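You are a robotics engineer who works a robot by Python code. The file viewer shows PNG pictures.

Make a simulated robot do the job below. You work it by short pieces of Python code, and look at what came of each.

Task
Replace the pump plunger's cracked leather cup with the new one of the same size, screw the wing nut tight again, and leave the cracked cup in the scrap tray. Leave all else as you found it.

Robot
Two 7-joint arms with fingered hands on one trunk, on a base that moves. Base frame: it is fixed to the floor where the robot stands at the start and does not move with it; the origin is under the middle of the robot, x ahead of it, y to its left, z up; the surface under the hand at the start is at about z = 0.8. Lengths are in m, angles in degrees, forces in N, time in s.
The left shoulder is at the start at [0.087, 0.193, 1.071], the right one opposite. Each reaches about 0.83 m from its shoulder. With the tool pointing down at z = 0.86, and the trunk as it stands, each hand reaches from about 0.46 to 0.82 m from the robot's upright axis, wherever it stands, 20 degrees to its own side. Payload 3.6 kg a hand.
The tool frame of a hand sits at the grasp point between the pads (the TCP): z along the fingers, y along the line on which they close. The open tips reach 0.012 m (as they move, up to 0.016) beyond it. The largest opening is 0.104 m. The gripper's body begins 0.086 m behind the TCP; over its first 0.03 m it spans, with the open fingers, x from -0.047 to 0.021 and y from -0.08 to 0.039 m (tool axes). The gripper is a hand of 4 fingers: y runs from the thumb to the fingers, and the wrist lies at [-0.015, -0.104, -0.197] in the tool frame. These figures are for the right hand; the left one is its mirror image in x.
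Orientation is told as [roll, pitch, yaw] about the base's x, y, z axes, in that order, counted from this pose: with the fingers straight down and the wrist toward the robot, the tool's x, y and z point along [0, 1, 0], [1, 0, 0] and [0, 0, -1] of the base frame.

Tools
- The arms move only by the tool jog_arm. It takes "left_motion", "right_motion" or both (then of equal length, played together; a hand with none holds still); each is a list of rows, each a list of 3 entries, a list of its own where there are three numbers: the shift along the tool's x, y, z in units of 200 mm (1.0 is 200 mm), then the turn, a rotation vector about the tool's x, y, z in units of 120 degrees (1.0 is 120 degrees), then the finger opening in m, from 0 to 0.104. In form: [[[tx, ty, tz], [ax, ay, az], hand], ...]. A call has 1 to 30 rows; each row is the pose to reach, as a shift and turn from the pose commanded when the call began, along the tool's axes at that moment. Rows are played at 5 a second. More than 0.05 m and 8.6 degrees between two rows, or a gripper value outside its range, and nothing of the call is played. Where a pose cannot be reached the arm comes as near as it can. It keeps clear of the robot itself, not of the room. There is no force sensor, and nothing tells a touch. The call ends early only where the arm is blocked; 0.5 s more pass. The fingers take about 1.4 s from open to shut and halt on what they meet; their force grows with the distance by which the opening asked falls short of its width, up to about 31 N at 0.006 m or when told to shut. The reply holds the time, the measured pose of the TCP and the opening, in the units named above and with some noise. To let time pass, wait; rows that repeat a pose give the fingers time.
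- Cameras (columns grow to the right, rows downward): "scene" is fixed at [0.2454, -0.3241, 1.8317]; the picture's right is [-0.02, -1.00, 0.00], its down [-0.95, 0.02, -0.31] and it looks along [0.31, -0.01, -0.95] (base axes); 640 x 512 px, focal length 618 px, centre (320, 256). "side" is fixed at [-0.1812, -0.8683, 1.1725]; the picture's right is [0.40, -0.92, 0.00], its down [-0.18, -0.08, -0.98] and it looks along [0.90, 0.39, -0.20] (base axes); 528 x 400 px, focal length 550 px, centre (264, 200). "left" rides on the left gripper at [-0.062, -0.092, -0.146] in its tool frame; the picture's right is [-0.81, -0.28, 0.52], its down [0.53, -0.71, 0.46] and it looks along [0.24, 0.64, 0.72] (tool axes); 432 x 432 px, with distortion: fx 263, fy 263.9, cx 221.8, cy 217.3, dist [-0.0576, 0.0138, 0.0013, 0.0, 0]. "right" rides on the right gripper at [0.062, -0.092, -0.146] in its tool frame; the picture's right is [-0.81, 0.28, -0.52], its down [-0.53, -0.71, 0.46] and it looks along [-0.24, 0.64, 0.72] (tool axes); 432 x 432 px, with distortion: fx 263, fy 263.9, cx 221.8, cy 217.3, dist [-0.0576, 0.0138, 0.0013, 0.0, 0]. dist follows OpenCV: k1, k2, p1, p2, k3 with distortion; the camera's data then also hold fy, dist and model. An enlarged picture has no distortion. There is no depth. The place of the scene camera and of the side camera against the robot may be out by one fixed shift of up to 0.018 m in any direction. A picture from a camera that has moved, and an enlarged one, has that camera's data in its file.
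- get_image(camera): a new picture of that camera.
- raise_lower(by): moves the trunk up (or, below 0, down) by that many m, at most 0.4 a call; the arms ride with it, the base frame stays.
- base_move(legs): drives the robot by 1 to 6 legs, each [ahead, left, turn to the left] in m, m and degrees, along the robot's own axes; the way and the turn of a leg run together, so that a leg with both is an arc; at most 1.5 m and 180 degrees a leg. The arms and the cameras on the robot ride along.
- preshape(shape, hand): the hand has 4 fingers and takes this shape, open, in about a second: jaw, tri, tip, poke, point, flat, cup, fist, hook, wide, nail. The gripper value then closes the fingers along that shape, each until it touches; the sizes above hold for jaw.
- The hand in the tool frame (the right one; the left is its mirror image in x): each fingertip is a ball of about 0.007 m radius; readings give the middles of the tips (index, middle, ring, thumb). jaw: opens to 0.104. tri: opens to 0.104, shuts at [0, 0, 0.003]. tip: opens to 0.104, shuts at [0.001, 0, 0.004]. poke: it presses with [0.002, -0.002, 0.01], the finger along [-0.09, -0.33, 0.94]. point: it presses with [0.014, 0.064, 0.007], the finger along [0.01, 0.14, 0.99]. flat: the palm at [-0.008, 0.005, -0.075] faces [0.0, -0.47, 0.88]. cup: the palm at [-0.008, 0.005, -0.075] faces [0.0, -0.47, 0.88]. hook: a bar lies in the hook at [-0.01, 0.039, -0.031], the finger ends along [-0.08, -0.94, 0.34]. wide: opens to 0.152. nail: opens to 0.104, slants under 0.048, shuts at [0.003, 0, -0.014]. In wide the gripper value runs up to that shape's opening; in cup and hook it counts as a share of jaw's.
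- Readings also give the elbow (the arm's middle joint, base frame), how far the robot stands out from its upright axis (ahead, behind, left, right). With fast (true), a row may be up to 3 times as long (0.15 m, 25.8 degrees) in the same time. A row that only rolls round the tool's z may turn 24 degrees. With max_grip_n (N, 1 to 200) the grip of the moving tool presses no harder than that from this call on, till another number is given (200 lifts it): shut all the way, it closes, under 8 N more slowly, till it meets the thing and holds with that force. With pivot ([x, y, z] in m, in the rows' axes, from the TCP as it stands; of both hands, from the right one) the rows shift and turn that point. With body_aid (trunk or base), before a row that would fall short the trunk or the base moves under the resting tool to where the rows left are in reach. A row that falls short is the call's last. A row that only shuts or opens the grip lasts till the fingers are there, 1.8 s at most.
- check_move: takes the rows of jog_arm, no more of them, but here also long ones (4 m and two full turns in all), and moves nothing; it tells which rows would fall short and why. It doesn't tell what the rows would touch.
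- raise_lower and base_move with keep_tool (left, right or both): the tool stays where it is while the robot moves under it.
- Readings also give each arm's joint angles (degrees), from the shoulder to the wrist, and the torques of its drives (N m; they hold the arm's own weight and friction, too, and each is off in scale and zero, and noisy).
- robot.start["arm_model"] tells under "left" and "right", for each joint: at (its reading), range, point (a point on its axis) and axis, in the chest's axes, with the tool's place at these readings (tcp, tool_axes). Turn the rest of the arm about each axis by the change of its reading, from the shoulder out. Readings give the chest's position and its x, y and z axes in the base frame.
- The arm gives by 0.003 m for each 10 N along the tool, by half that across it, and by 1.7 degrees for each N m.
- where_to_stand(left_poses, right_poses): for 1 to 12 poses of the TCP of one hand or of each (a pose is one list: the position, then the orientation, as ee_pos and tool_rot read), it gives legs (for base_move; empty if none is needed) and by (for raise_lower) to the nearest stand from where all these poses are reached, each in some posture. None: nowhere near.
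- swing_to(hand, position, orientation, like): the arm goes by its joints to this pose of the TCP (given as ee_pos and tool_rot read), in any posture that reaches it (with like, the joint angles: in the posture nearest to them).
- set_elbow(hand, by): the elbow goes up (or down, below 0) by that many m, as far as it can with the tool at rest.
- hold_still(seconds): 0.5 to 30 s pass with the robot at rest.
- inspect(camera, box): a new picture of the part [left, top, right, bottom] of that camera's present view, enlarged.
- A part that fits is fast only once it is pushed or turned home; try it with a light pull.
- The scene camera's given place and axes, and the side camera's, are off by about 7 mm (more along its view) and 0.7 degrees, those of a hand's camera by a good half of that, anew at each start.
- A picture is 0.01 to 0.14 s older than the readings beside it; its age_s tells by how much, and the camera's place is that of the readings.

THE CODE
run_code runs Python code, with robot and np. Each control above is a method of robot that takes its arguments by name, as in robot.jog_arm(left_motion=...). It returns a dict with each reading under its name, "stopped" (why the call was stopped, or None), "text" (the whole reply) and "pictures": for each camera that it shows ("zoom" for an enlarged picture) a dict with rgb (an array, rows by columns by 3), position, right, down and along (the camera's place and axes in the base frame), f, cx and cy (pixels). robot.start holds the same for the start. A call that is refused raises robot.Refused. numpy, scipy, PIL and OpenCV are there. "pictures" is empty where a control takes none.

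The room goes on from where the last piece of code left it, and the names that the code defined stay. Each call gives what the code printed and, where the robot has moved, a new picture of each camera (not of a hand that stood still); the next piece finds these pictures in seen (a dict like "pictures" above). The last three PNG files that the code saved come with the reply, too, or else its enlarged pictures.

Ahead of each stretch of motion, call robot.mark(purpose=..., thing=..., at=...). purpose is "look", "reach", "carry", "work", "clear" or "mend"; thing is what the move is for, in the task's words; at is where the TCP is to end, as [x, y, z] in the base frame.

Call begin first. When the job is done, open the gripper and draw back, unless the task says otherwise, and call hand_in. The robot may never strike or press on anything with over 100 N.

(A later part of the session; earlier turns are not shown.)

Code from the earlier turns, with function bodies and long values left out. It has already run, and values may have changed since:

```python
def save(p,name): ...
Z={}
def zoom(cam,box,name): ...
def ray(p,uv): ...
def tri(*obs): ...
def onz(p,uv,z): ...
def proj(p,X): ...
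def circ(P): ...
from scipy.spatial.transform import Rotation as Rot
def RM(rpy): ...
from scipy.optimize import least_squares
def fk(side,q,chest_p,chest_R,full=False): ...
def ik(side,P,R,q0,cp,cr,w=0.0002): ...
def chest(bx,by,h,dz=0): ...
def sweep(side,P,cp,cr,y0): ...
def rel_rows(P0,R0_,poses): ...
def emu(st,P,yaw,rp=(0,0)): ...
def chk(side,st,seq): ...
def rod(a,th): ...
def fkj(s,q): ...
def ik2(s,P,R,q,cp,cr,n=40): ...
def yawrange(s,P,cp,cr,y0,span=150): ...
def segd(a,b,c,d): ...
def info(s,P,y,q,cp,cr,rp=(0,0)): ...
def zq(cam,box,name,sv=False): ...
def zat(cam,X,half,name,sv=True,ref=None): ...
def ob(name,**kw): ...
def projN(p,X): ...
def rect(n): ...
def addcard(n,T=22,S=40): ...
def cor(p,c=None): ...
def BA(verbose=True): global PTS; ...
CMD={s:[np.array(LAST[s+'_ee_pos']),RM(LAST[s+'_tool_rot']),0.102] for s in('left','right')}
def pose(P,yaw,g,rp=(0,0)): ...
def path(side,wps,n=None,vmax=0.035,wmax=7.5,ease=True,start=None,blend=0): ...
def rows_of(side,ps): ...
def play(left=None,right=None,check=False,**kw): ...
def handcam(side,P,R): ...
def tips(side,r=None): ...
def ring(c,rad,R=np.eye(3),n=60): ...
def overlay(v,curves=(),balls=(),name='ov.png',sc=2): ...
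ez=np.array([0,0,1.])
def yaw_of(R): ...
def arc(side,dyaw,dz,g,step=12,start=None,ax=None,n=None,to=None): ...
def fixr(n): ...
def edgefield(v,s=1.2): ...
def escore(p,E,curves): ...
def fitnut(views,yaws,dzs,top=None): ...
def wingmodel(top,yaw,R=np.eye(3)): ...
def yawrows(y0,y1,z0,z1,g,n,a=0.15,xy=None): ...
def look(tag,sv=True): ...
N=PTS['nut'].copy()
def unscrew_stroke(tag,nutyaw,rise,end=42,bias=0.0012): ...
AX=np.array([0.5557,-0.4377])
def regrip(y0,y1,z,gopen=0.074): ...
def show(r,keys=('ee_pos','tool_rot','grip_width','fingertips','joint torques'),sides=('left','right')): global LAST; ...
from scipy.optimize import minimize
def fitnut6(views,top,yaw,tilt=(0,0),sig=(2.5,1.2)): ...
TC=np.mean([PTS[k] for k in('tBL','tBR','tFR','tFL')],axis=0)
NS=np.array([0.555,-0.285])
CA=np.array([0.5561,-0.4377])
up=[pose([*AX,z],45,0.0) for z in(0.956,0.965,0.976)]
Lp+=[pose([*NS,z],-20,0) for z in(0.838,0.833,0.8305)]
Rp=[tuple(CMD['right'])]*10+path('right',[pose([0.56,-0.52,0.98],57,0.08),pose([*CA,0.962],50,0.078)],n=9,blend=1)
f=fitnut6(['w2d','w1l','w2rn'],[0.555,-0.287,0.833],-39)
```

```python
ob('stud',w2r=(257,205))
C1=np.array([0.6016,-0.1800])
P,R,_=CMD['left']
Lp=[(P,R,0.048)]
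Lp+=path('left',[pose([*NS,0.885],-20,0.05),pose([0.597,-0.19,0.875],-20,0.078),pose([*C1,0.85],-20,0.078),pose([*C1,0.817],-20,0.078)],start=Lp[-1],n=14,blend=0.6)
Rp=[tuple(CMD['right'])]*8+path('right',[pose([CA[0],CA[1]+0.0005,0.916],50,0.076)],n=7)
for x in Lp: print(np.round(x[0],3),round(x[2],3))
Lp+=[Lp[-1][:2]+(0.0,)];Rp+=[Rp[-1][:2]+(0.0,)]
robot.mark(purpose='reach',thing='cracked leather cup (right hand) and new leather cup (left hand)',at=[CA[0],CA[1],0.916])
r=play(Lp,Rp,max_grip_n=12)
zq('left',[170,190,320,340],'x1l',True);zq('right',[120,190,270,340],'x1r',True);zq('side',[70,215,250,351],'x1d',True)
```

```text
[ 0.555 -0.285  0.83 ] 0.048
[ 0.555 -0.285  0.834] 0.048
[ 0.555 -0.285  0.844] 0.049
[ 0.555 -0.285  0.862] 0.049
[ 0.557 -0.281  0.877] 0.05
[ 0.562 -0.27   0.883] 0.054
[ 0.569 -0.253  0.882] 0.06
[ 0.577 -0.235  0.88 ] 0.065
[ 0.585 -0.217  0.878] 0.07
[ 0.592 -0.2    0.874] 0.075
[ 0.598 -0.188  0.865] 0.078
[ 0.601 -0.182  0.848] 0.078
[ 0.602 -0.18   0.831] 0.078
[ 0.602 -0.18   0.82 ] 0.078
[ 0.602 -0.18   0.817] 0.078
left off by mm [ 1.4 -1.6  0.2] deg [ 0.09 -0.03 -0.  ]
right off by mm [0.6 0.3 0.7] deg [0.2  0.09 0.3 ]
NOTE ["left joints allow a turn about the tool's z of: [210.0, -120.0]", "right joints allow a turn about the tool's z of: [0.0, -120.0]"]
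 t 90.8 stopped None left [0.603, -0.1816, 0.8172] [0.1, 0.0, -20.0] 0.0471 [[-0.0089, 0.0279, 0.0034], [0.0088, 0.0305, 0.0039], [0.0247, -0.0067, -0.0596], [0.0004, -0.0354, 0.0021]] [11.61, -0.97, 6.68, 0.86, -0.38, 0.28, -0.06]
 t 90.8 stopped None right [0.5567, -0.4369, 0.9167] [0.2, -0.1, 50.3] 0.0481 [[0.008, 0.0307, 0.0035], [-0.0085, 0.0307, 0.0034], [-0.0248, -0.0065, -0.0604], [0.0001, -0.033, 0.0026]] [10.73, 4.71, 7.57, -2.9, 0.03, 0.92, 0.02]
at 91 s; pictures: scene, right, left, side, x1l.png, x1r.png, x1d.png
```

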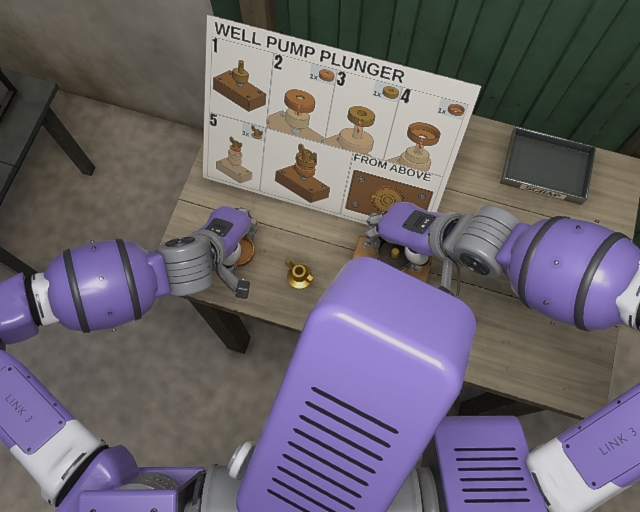

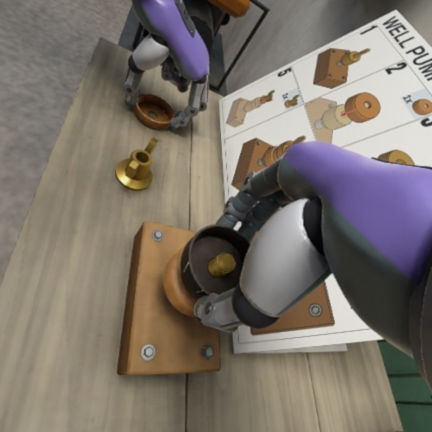

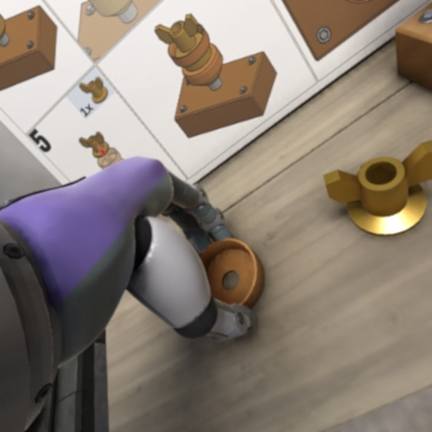

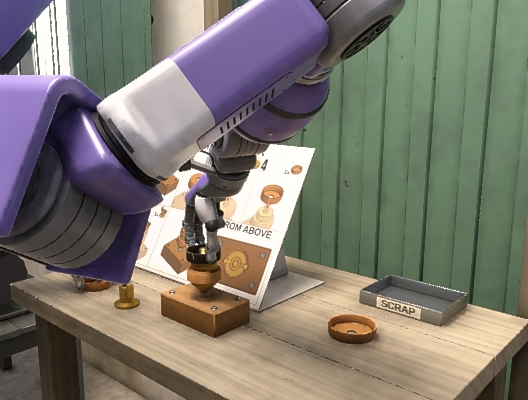

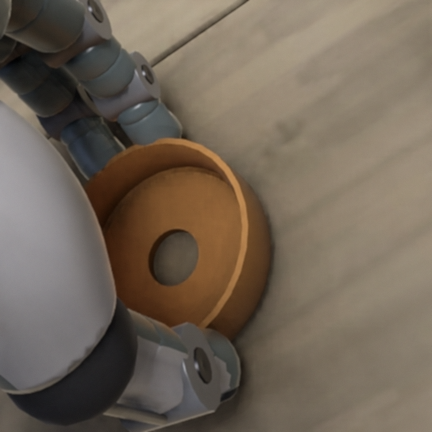

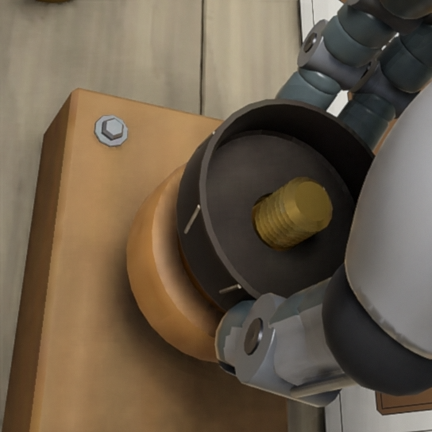

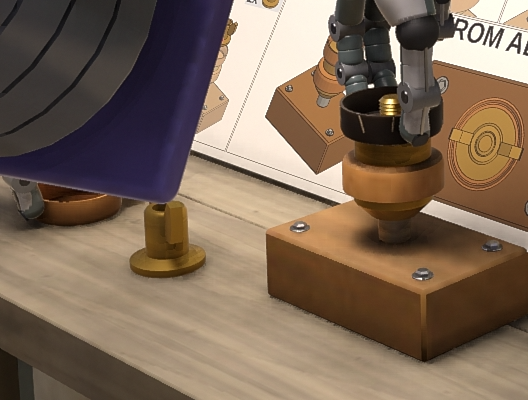

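```python
zq('left',[312,125,432,245],'y1l');zq('right',[98,128,178,208],'y1r');zq('scene',[260,243,340,307],'y1s');zq('side',[85,265,165,325],'y1d')
f=fitnut6(['y1l','y1r','y1s','y1d'],[0.5544,-0.2858,0.8335],-39);NUTT=f
overlay('y1l',f[3],(),'o1.png')
un=np.array([0.951,-0.309]);vn=np.array([0.309,0.951])
TP=TC[:2]-0.004*un+0.006*vn
c=CMD['right'][0][:2]
up=[pose([*c,z],50,0.0) for z in(0.919,0.926,0.936,0.948)]
Rp=up+path('right',[pose([0.558,-0.46,0.965],50,0),pose([0.585,-0.62,0.96],44,0),pose([0.70,-0.73,0.91],35,0),pose([*TP,0.875],32,0),pose([*TP,0.832],32,0)],start=up[-1],n=16,blend=0.8)
Rp+=[pose([*TP,z],32,0) for z in(0.824,0.8195)]
Lp=[tuple(CMD['left'])]*4+path('left',[pose([*C1,0.87],-20,0),pose([0.585,-0.26,0.945],-20,0),pose([0.562,-0.39,0.965],-20,0),pose([0.5575,-0.4380,0.953],-20,0)],n=18,blend=0.8)
for a,b in zip(Lp,Rp): print(np.round(a[0],3),np.round(b[0],3),round(np.linalg.norm(a[0]-b[0]),3))
play(Lp,Rp,check=True)
```

```text
top [ 0.5543 -0.285   0.8322] yaw -39.8 tilt [0.682  1.4101] score 1.804
[ 0.602 -0.18   0.817] [ 0.556 -0.437  0.919] 0.28
[ 0.602 -0.18   0.817] [ 0.556 -0.437  0.926] 0.283
[ 0.602 -0.18   0.817] [ 0.556 -0.437  0.936] 0.287
[ 0.602 -0.18   0.817] [ 0.556 -0.437  0.948] 0.292
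[ 0.602 -0.18   0.82 ] [ 0.556 -0.442  0.951] 0.296
[ 0.602 -0.18   0.83 ] [ 0.558 -0.456  0.959] 0.308
[ 0.602 -0.18   0.847] [ 0.562 -0.482  0.964] 0.326
[ 0.6   -0.186  0.868] [ 0.568 -0.518  0.963] 0.347
[ 0.598 -0.198  0.886] [ 0.574 -0.553  0.962] 0.364
[ 0.594 -0.215  0.903] [ 0.58  -0.589  0.961] 0.379
[ 0.591 -0.232  0.919] [ 0.591 -0.621  0.957] 0.391
[ 0.587 -0.25   0.934] [ 0.613 -0.647  0.948] 0.398
[ 0.583 -0.27   0.944] [ 0.638 -0.671  0.937] 0.405
[ 0.579 -0.293  0.95 ] [ 0.663 -0.695  0.926] 0.411
[ 0.575 -0.316  0.954] [ 0.689 -0.718  0.915] 0.419
[ 0.571 -0.34   0.957] [ 0.716 -0.731  0.899] 0.421
[ 0.567 -0.363  0.961] [ 0.742 -0.733  0.877] 0.418
[ 0.563 -0.387  0.962] [ 0.752 -0.734  0.855] 0.41
[ 0.56  -0.409  0.96 ] [ 0.753 -0.734  0.838] 0.397
[ 0.559 -0.425  0.956] [ 0.753 -0.734  0.832] 0.385
[ 0.558 -0.435  0.954] [ 0.753 -0.734  0.824] 0.38
[ 0.558 -0.438  0.953] [ 0.753 -0.734  0.82 ] 0.379
22 rows: every row is in reach
left fingertips at the last pose, as now bent (base frame): [[0.58, -0.457, 0.949], [0.588, -0.441, 0.949], [0.559, -0.413, 1.013], [0.524, -0.427, 0.95]]
right fingertips at the last pose, as now bent (base frame): [[0.775, -0.711, 0.816], [0.784, -0.725, 0.816], [0.76, -0.759, 0.881], [0.725, -0.751, 0.817]]
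at 91 s; pictures: scene, side, o1.png
```

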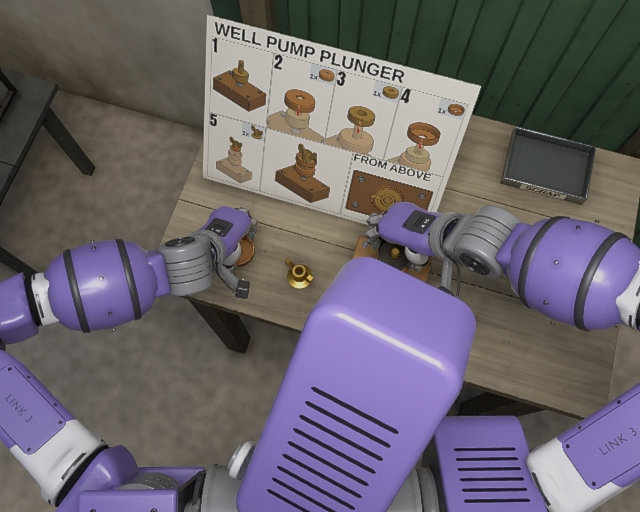

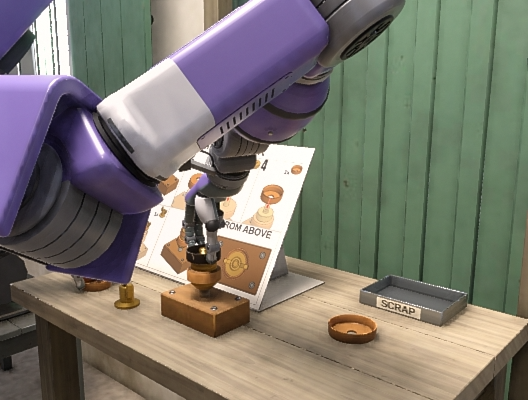

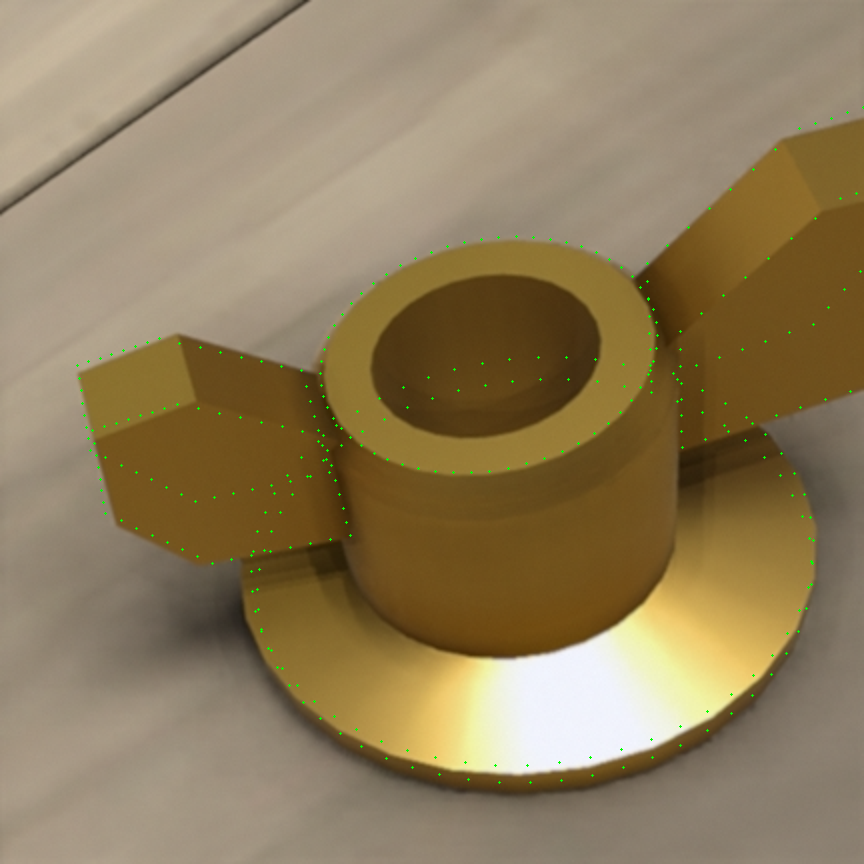

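```python
robot.mark(purpose='carry',thing='cracked leather cup to the scrap tray, new leather cup to the plunger',at=[TP[0],TP[1],0.8195])
r=play(Lp,Rp)
zq('left',[170,190,320,340],'z1l',True);zq('right',[110,160,310,360],'z1r',True);zq('side',[350,240,490,346],'z1d',True)
```

```text
left off by mm [-0.7 -1.5  0.7] deg [-0.09  0.03  0.2 ]
right off by mm [-0.3  0.8 -0.8] deg [ 0.03  0.14 -0.  ]
NOTE ["left joints allow a turn about the tool's z of: [160.0, -90.0]", "right joints allow a turn about the tool's z of: [50.0, -10.0]"]
 t 95.6 stopped None left [0.5568, -0.4395, 0.9537] [-0.1, 0.0, -19.8] 0.0464 [[-0.0089, 0.0279, 0.0034], [0.0088, 0.0291, 0.0041], [0.0257, -0.0041, -0.0644], [0.0004, -0.0354, 0.0021]] [13.28, 2.5, 6.59, -1.45, -0.75, 0.07, 0.03]
 t 95.6 stopped None right [0.7523, -0.7331, 0.8187] [0.1, 0.1, 32.0] 0.048 [[0.008, 0.0307, 0.0035], [-0.0085, 0.0307, 0.0034], [-0.0246, -0.0042, -0.0652], [0.0001, -0.033, 0.0026]] [16.14, 1.54, 6.86, -2.87, 0.45, 0.31, -0.05]
at 96 s; pictures: scene, right, left, side, z1l.png, z1r.png, z1d.png
```

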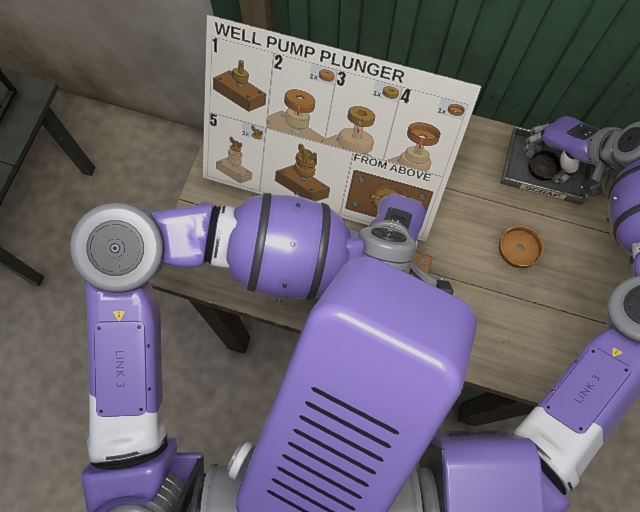

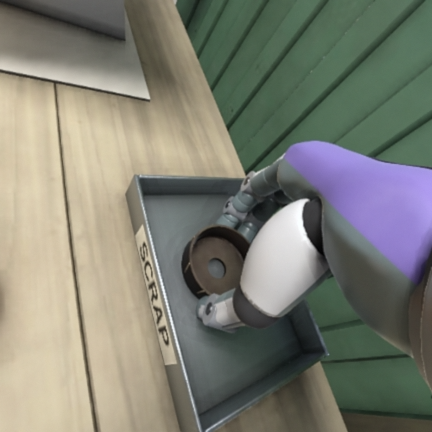

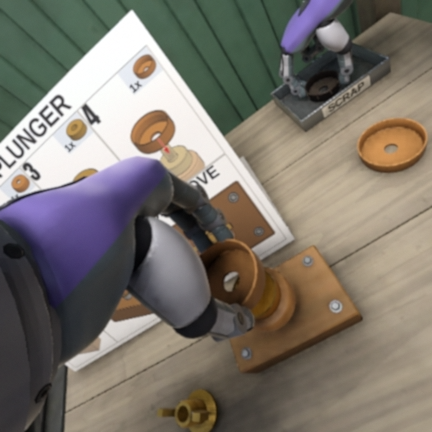

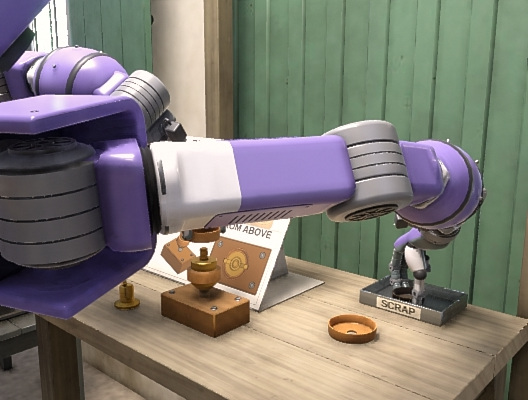

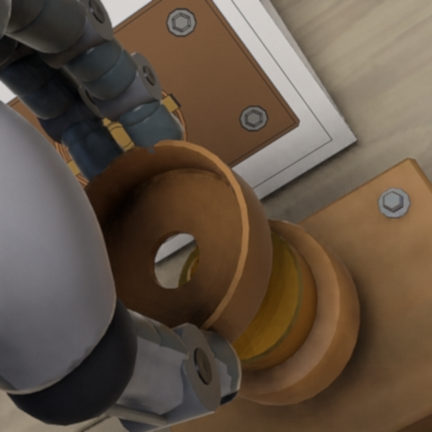

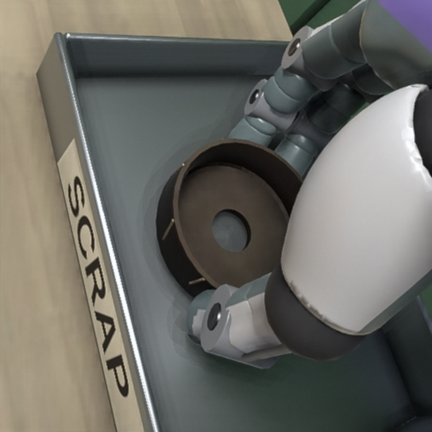

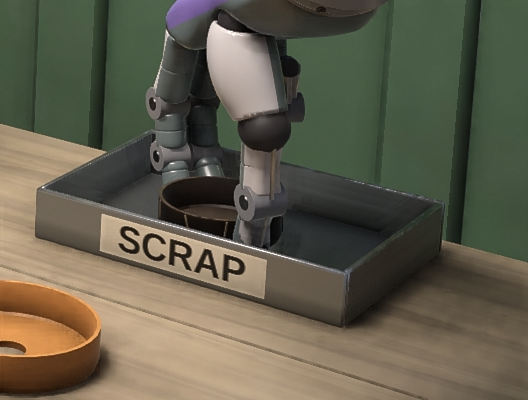

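```python
P,R,_=CMD['right']
Rp=[(P,R,0.061)]
Rp+=path('right',[pose([*TP,0.885],32,0.061),pose([0.68,-0.715,0.935],45,0.07),pose([0.572,-0.655,0.95],68,0.08)],start=Rp[-1],n=12,blend=0.8)
robot.mark(purpose='clear',thing='cracked leather cup',at=[0.572,-0.655,0.95])
r=play(None,Rp)
zq('left',[185,215,300,330],'a1l',True);zat('right',np.r_[CA,0.925],45,'a1r');zq('side',[165,210,250,274],'a1d',True)
zq('scene',[480,110,620,222],'a1s')
```

```text
right off by mm [-0.6 -1.6  1.5] deg [0.  0.  0.1]
NOTE ["right joints allow a turn about the tool's z of: [220.0, -120.0]"]
 t 99.5 stopped None right [0.5714, -0.6566, 0.9515] [0.0, 0.0, 68.1] 0.0791 [[0.0089, 0.0462, 0.0041], [-0.009, 0.0474, 0.0044], [-0.0247, -0.0073, -0.0556], [0.0, -0.0476, 0.0027]] [9.47, 9.3, 9.39, -1.57, 0.5, 0.44, -0.06]
at 99 s; pictures: scene, right, side, a1l.png, a1r.png, a1d.png
```

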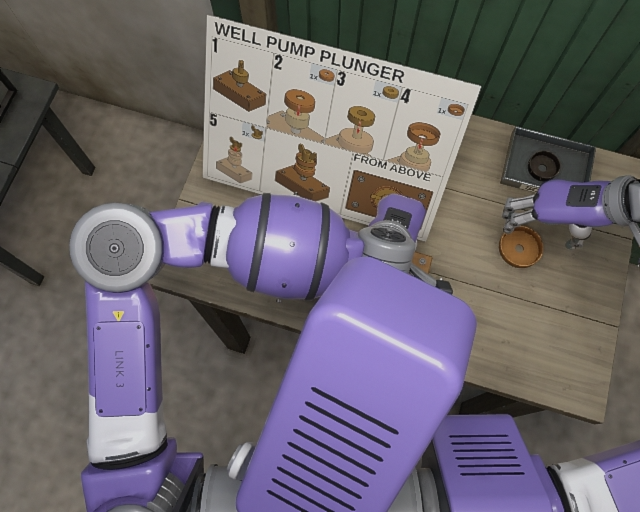

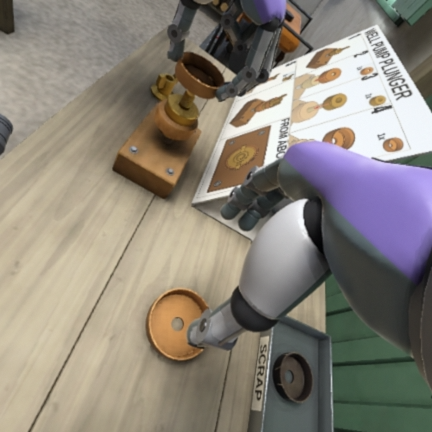

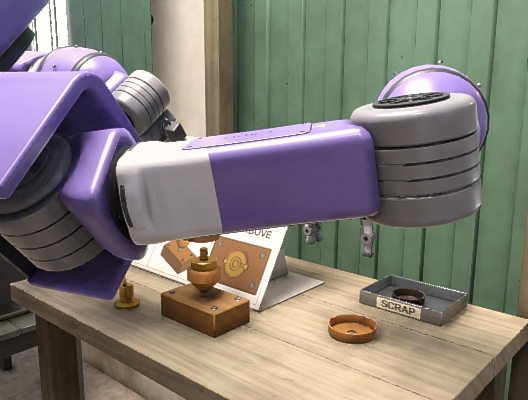

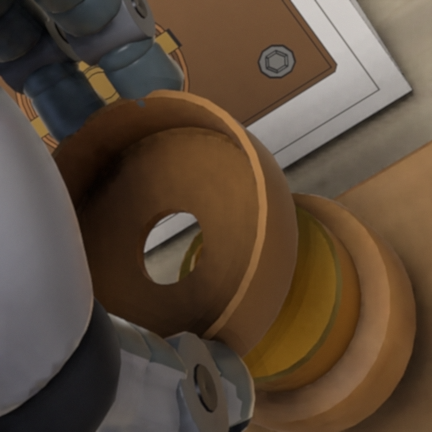

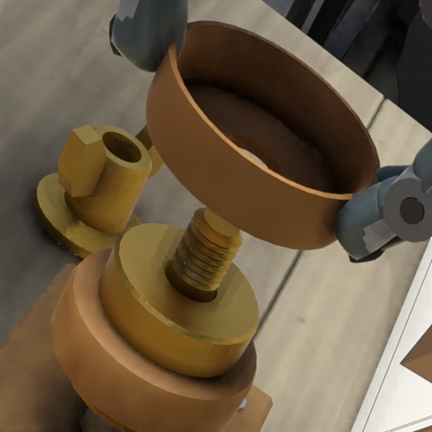

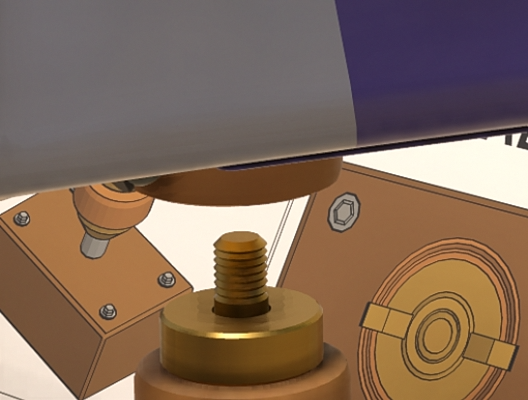

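```python
RFIX={k:np.mean([np.array(zq('right',[150,35,240,125],'tmp')[k]),np.array(Z['a1r'][k]),np.array(seen['right'][k])],axis=0) for k in('position','right','down','along')}
print(RFIX['position'],Z['a1r']['position'],seen['right']['position'])
fixr('a1r')
def fitgen(views,mk,x,step,sig=(2.5,1.2)):
    x=np.array(x,float);step=np.array(step,float);y=np.zeros(len(x))
    for s in sig:
        D=[(cor(v),edgefield(v,s)) for v in views]
        o=minimize(lambda y:-sum(escore(p,E,mk(x+y*step)) for p,E in D),y,method='Nelder-Mead',options=dict(initial_simplex=np.vstack([y,y+np.eye(len(x))]),maxfev=600,xatol=0.02,fatol=1e-4));y=o.x
    x=x+y*step;print(np.round(x,4),'score %.3f'%-o.fun);return x,mk(x)
def cupm(x):
    R=Rot.from_rotvec([x[3],x[4],0],degrees=True).as_matrix();t=x[:3];a=R[:,2]
    return [ring(t,0.028,R),ring(t,0.0262,R),ring(t-0.0135*a,0.028,R),ring(t-0.0125*a,0.0076,R),ring(t-0.0125*a,0.0076,R),ring(t-0.0125*a,0.026,R)]
def spm(x):
    t=x[:3];return [ring(t,0.0205),ring(t-0.0008*ez,0.0212),ring(t-0.012*ez,0.0212),ring(t,0.0076)]
def studm(x):
    t=x[:3];return [ring(t,0.0047),ring(t-0.002*ez,0.0067)]
cf=fitgen(['a1l','a1r'],cupm,[0.554,-0.4385,0.951,0,0],[.001,.001,.001,1.5,1.5])
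sp=fitgen(['a1r','a1d'],spm,[*CA,0.901],[.001]*3)
su=fitgen(['w2r','w2ds','w2s'],studm,[*CA,0.923],[.001]*3)
for v,o in(('a1l','o1'),('a1r','o2'),('a1d','o3')): overlay(v,cf[1]+sp[1]+su[1],(),o+'.png')
```

```text
[ 0.479  -0.7165  1.0969] [ 0.479  -0.7165  1.0969] [ 0.479  -0.7165  1.0969]
[ 0.5545 -0.4363  0.9521 -1.4213 -1.3878] score 0.782
[ 0.5568 -0.4362  0.8993] score 1.084
[ 0.5541 -0.4368  0.9255] score 1.811
at 99 s; pictures: o1.png, o2.png, o3.png
```

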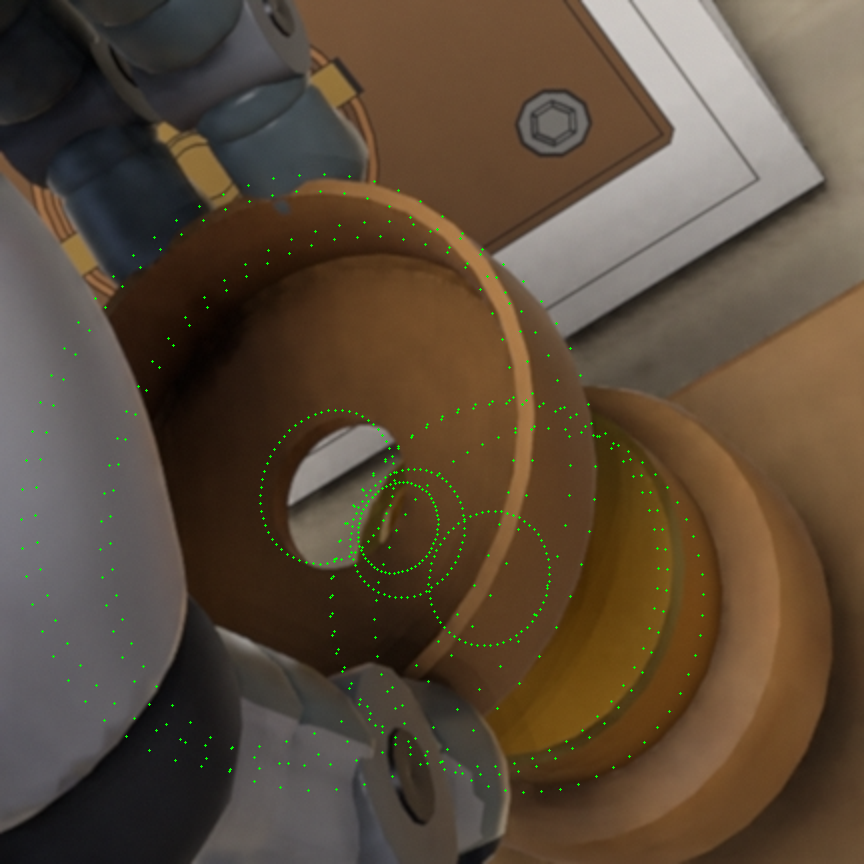

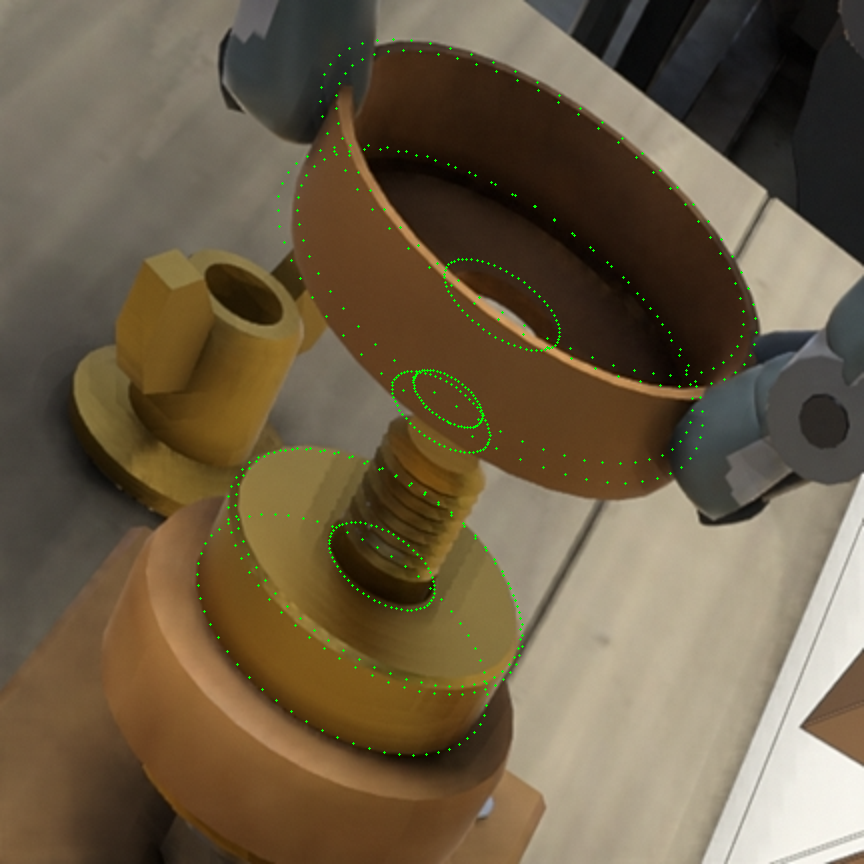

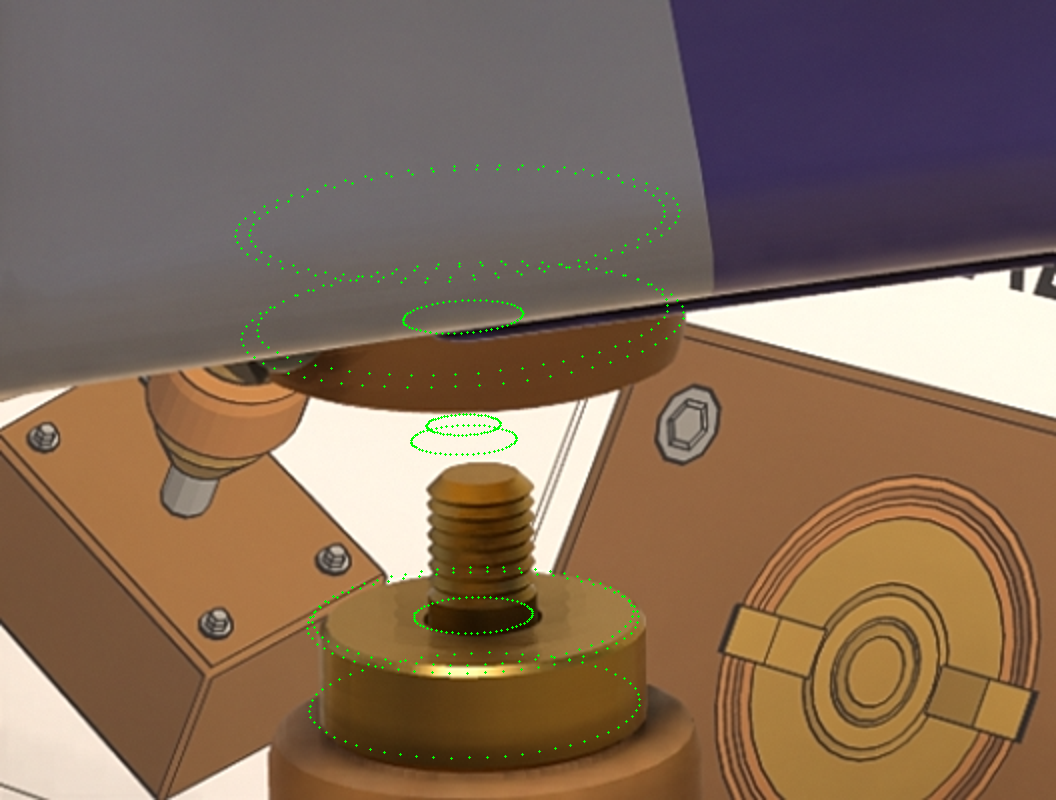

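```python
def circres(v,pts,c,rad,a):
    p=cor(v);o=np.array(p['position']);out=[]
    for uv in pts:
        _,d=ray(p,uv);X=o+d*((c-o)@a)/(d@a);out.append((np.linalg.norm(X-c)-rad)*1000*np.sqrt(abs(d@a)))
    return out
rimR=np.array([(420,42),(520,70),(620,130),(700,205),(750,285),(760,335),(735,378),(680,398),(600,385),(520,340),(430,270),(365,185),(340,120)])/2
rimL=np.array([(330,180),(400,195),(460,235),(510,305),(533,400),(525,510),(490,595),(430,670)])/2
def f(x):
    R=Rot.from_rotvec([x[3],x[4],0],degrees=True).as_matrix();a=R[:,2];t=x[:3]/1000
    return np.r_[circres('a1r',rimR,t,x[5]/1000,a),circres('a1l',rimL,t,x[5]/1000,a),(projN(cor('a1l'),t-0.0125*a)-[169.5,248])/5*2,x[3]/5,x[4]/5]
s=least_squares(f,[555,-438,952,0,0,27.5]);print(s.x,np.round(s.fun,1))
for v,uv,z in(('a1r',(191,282.5),0.8995),('a1d',(240,308),0.8995),('a1d',(240,237),0.919),('w2r',(257,205),0.919)):
    print(v,np.round(projN(cor(v),np.r_[CA,z]),1),uv)
print(tri((cor('a1d'),(240,237)),(cor('w2r'),(257,205)),(cor('s1_pl'),(324,231)),(cor('l1_pl'),(316,207))))
x=s.x;R=Rot.from_rotvec([x[3],x[4],0],degrees=True).as_matrix();t=x[:3]/1000
cv=[ring(t,x[5]/1000,R),ring(t-0.0125*R[:,2],0.0076,R),ring(t-0.0155*R[:,2],x[5]/1000-0.0005,R)]+spm(np.r_[CA,0.8995])+studm(np.r_[CA,0.919])
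for v,o in(('a1l','o1'),('a1r','o2'),('a1d','o3')): overlay(v,cv,(),o+'.png')
```

```text
[ 554.3085 -436.6782  952.1507    0.4399    0.3799   27.7683] [-0.9 -0.4  0.4  1.1  1.2  0.9  0.2  0.3  0.6 -0.1 -0.3 -0.9 -1.1 -0.1
 -0.2 -0.3 -0.3 -0.2  0.2  0.2 -0.1 -2.  -1.2  0.1  0.1]
a1r [189.  285.2] (191, 282.5)
a1d [240.6 308.4] (240, 308)
a1d [239.2 235.5] (240, 237)
w2r [249.7 223.1] (257, 205)
(array([ 0.5566, -0.4373,  0.9193]), [0.0009, 0.0019, 0.0007, 0.0009])
at 99 s; pictures: o1.png, o2.png, o3.png
```

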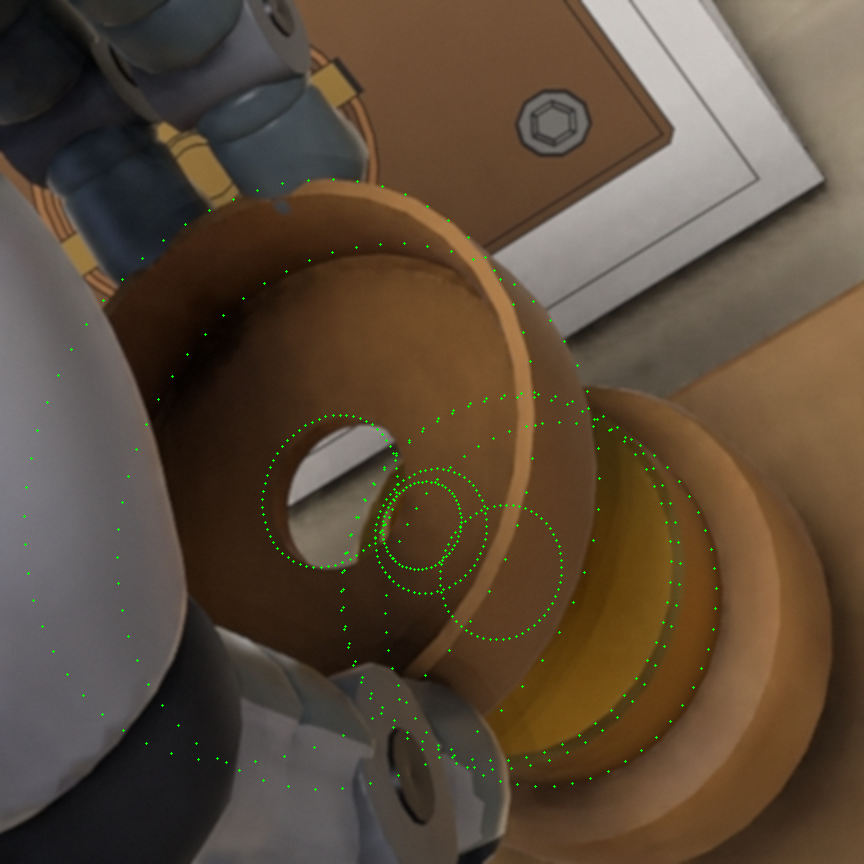

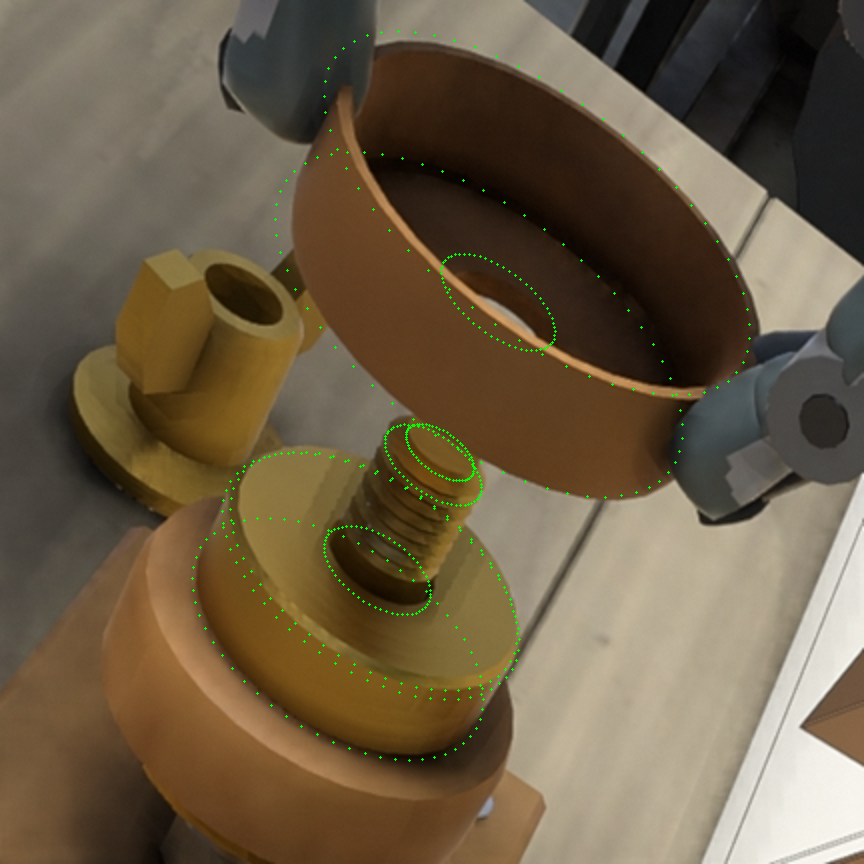

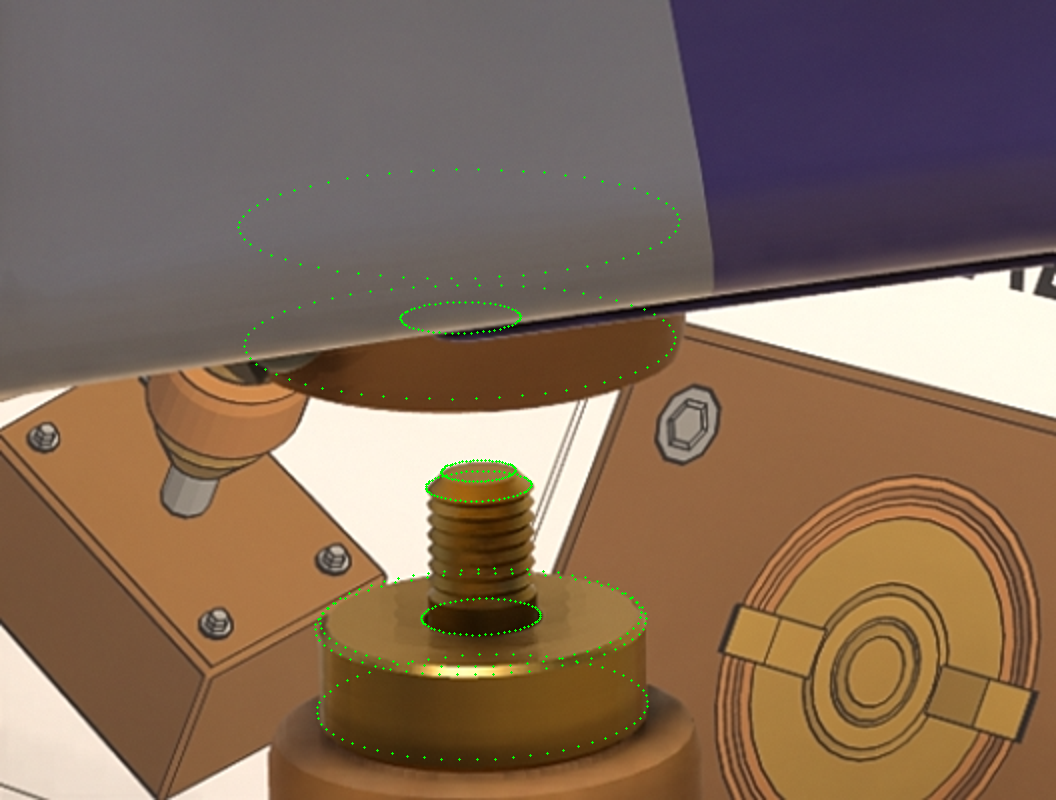

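```python
cp_=np.array([0.5584,-0.4382])
robot.mark(purpose='carry',thing='new leather cup',at=[cp_[0],cp_[1],0.917])
r=play([pose([*cp_,z],-20,0) for z in(0.950,0.945,0.940,0.936,0.932)])
zq('left',[185,215,300,330],'a2l',True);zat('right',np.r_[CA,0.915],45,'a2r');zq('side',[165,215,250,279],'a2d',True)
```

```text
left off by mm [-0.3 -1.6  0.1] deg [-0.19  0.07  0.2 ]
NOTE ["left joints allow a turn about the tool's z of: [160.0, -90.0]"]
 t 100.9 stopped None left [0.5581, -0.4398, 0.9321] [-0.2, 0.0, -19.8] 0.0462 [[-0.0089, 0.0279, 0.0034], [0.0094, 0.0295, 0.0034], [0.0257, -0.0041, -0.0644], [-0.0008, -0.035, 0.0029]] [13.94, 1.65, 6.34, -1.35, -0.68, -0.02, -0.03]
at 101 s; pictures: scene, left, side, a2l.png, a2r.png, a2d.png
```

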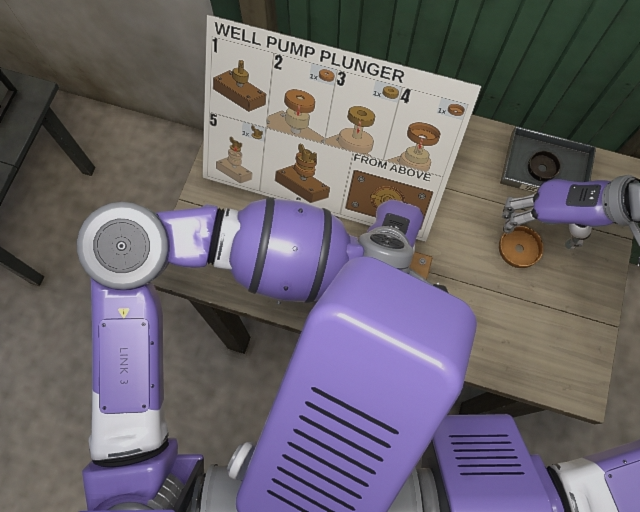

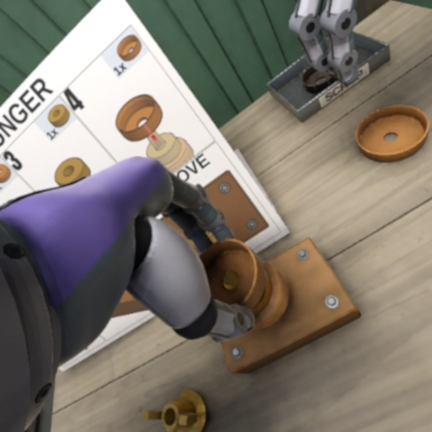

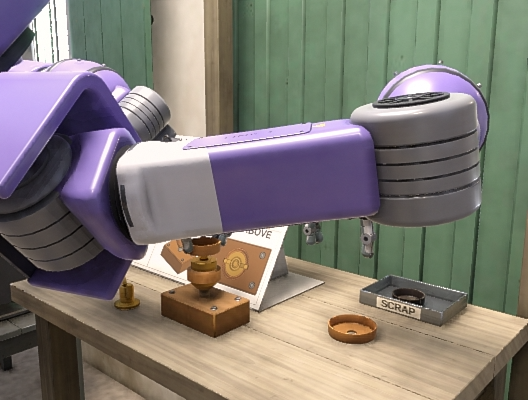

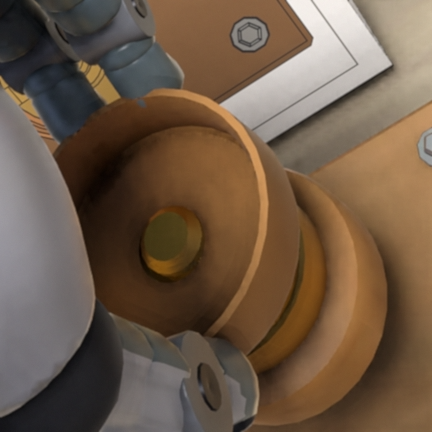

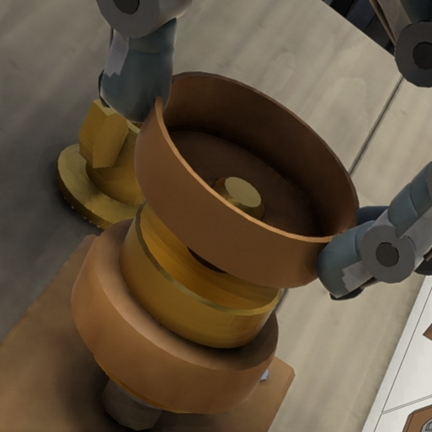

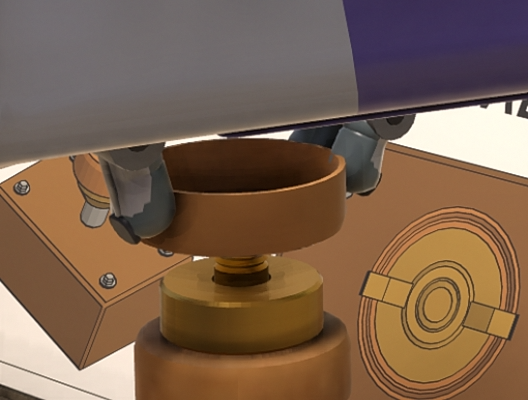

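```python
robot.mark(purpose='carry',thing='new leather cup',at=[cp_[0],cp_[1],0.9167])
r=play([pose([*cp_,z],-20,0) for z in(0.928,0.923,0.919,0.9167)])
zat('right',np.r_[CA,0.910],45,'a3r');zq('side',[165,215,250,279],'a3d',True)
```

```text
left off by mm [ 0.4 -2.1  1.5] deg [-0.32  0.01 -0.1 ]
NOTE ["left joints allow a turn about the tool's z of: [160.0, -90.0]"]
 t 102.0 stopped None left [0.5588, -0.4403, 0.9182] [-0.3, -0.1, -20.1] 0.0464 [[-0.0089, 0.0279, 0.0034], [0.0094, 0.0295, 0.0034], [0.0257, -0.0041, -0.0644], [-0.0008, -0.035, 0.0029]] [11.54, 0.86, 4.99, -1.24, -0.26, -0.04, -0.05]
at 102 s; pictures: scene, left, side, a3r.png, a3d.png
```

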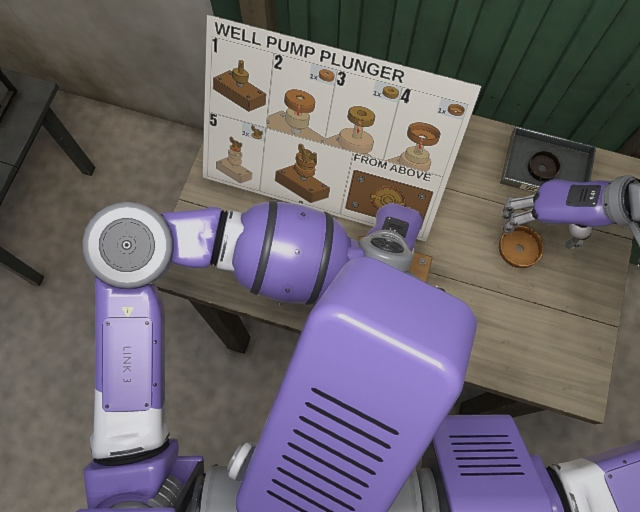

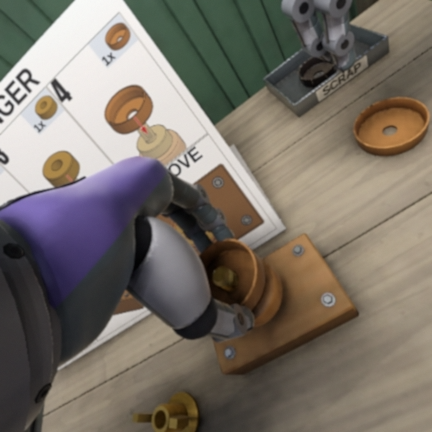

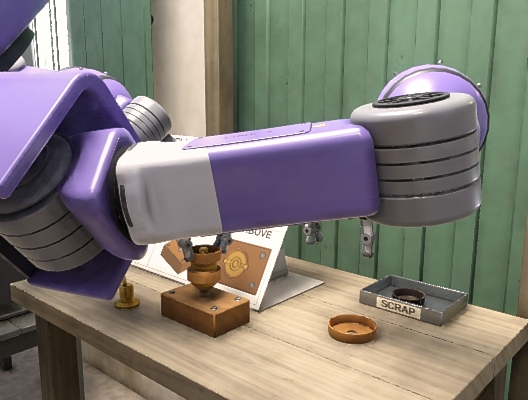

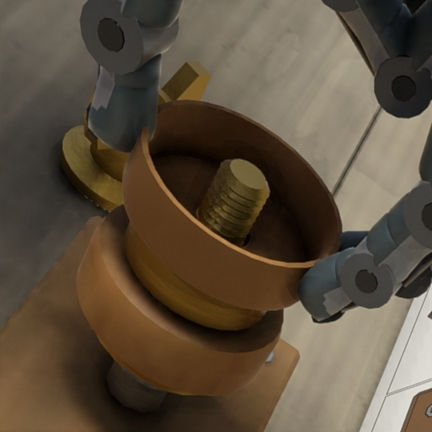

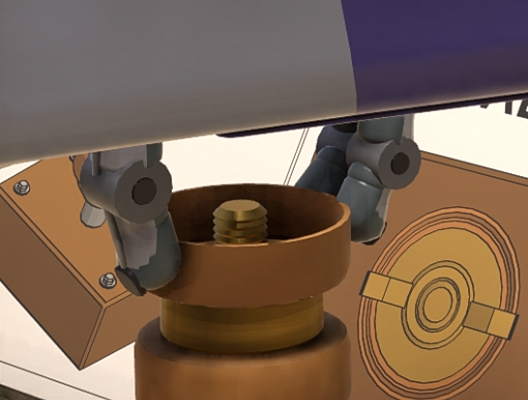

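```python
P,R,_=CMD['left']
ny=-39.5;ty=np.array([np.cos(np.radians(ny)),np.sin(np.radians(ny))])
NP_=np.array([0.5543,-0.2850])+0.0015*ty+np.array([-0.0005,0.0006])
Lp=[(P,R,0.068)]
Lp+=path('left',[pose([*cp_,0.968],-20,0.068),pose([0.556,-0.35,0.96],-30,0.055),pose([*NP_,0.90],ny,0.045),pose([*NP_,0.830],ny,0.042)],start=Lp[-1],n=15,blend=0.6)
for x in Lp: print(np.round(x[0],3),round(x[2],3))
Lp+=[Lp[-1][:2]+(0.0,)]
robot.mark(purpose='reach',thing='wing nut',at=[NP_[0],NP_[1],0.830])
r=play(Lp,max_grip_n=15)
zq('left',[170,190,300,320],'b1l',True);zat('right',np.r_[CA,0.910],45,'b1r');zq('side',[85,255,215,353],'b1d',True)
```

```text
[ 0.558 -0.438  0.917] 0.068
[ 0.558 -0.438  0.921] 0.068
[ 0.558 -0.438  0.933] 0.068
[ 0.558 -0.437  0.953] 0.068
[ 0.558 -0.426  0.965] 0.066
[ 0.557 -0.403  0.965] 0.063
[ 0.557 -0.378  0.963] 0.059
[ 0.556 -0.354  0.958] 0.055
[ 0.556 -0.334  0.945] 0.053
[ 0.555 -0.316  0.928] 0.05
[ 0.555 -0.298  0.911] 0.047
[ 0.555 -0.287  0.891] 0.045
[ 0.555 -0.285  0.867] 0.044
[ 0.555 -0.285  0.847] 0.043
[ 0.555 -0.285  0.834] 0.042
[ 0.555 -0.285  0.83 ] 0.042
left off by mm [-0.7 -0.7  0.5] deg [-0.14 -0.01 -0.  ]
NOTE ["left joints allow a turn about the tool's z of: [210.0, -120.0]"]
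 t 108.0 stopped None left [0.5543, -0.2861, 0.8305] [-0.1, -0.1, -39.5] 0.017 [[-0.0093, 0.011, 0.0029], [0.0088, 0.012, 0.0035], [0.025, -0.0073, -0.0574], [-0.0002, -0.0211, 0.0034]] [12.68, -0.07, 6.54, 0.77, -0.55, 0.37, -0.03]
at 108 s; pictures: scene, left, side, b1l.png, b1r.png, b1d.png
```

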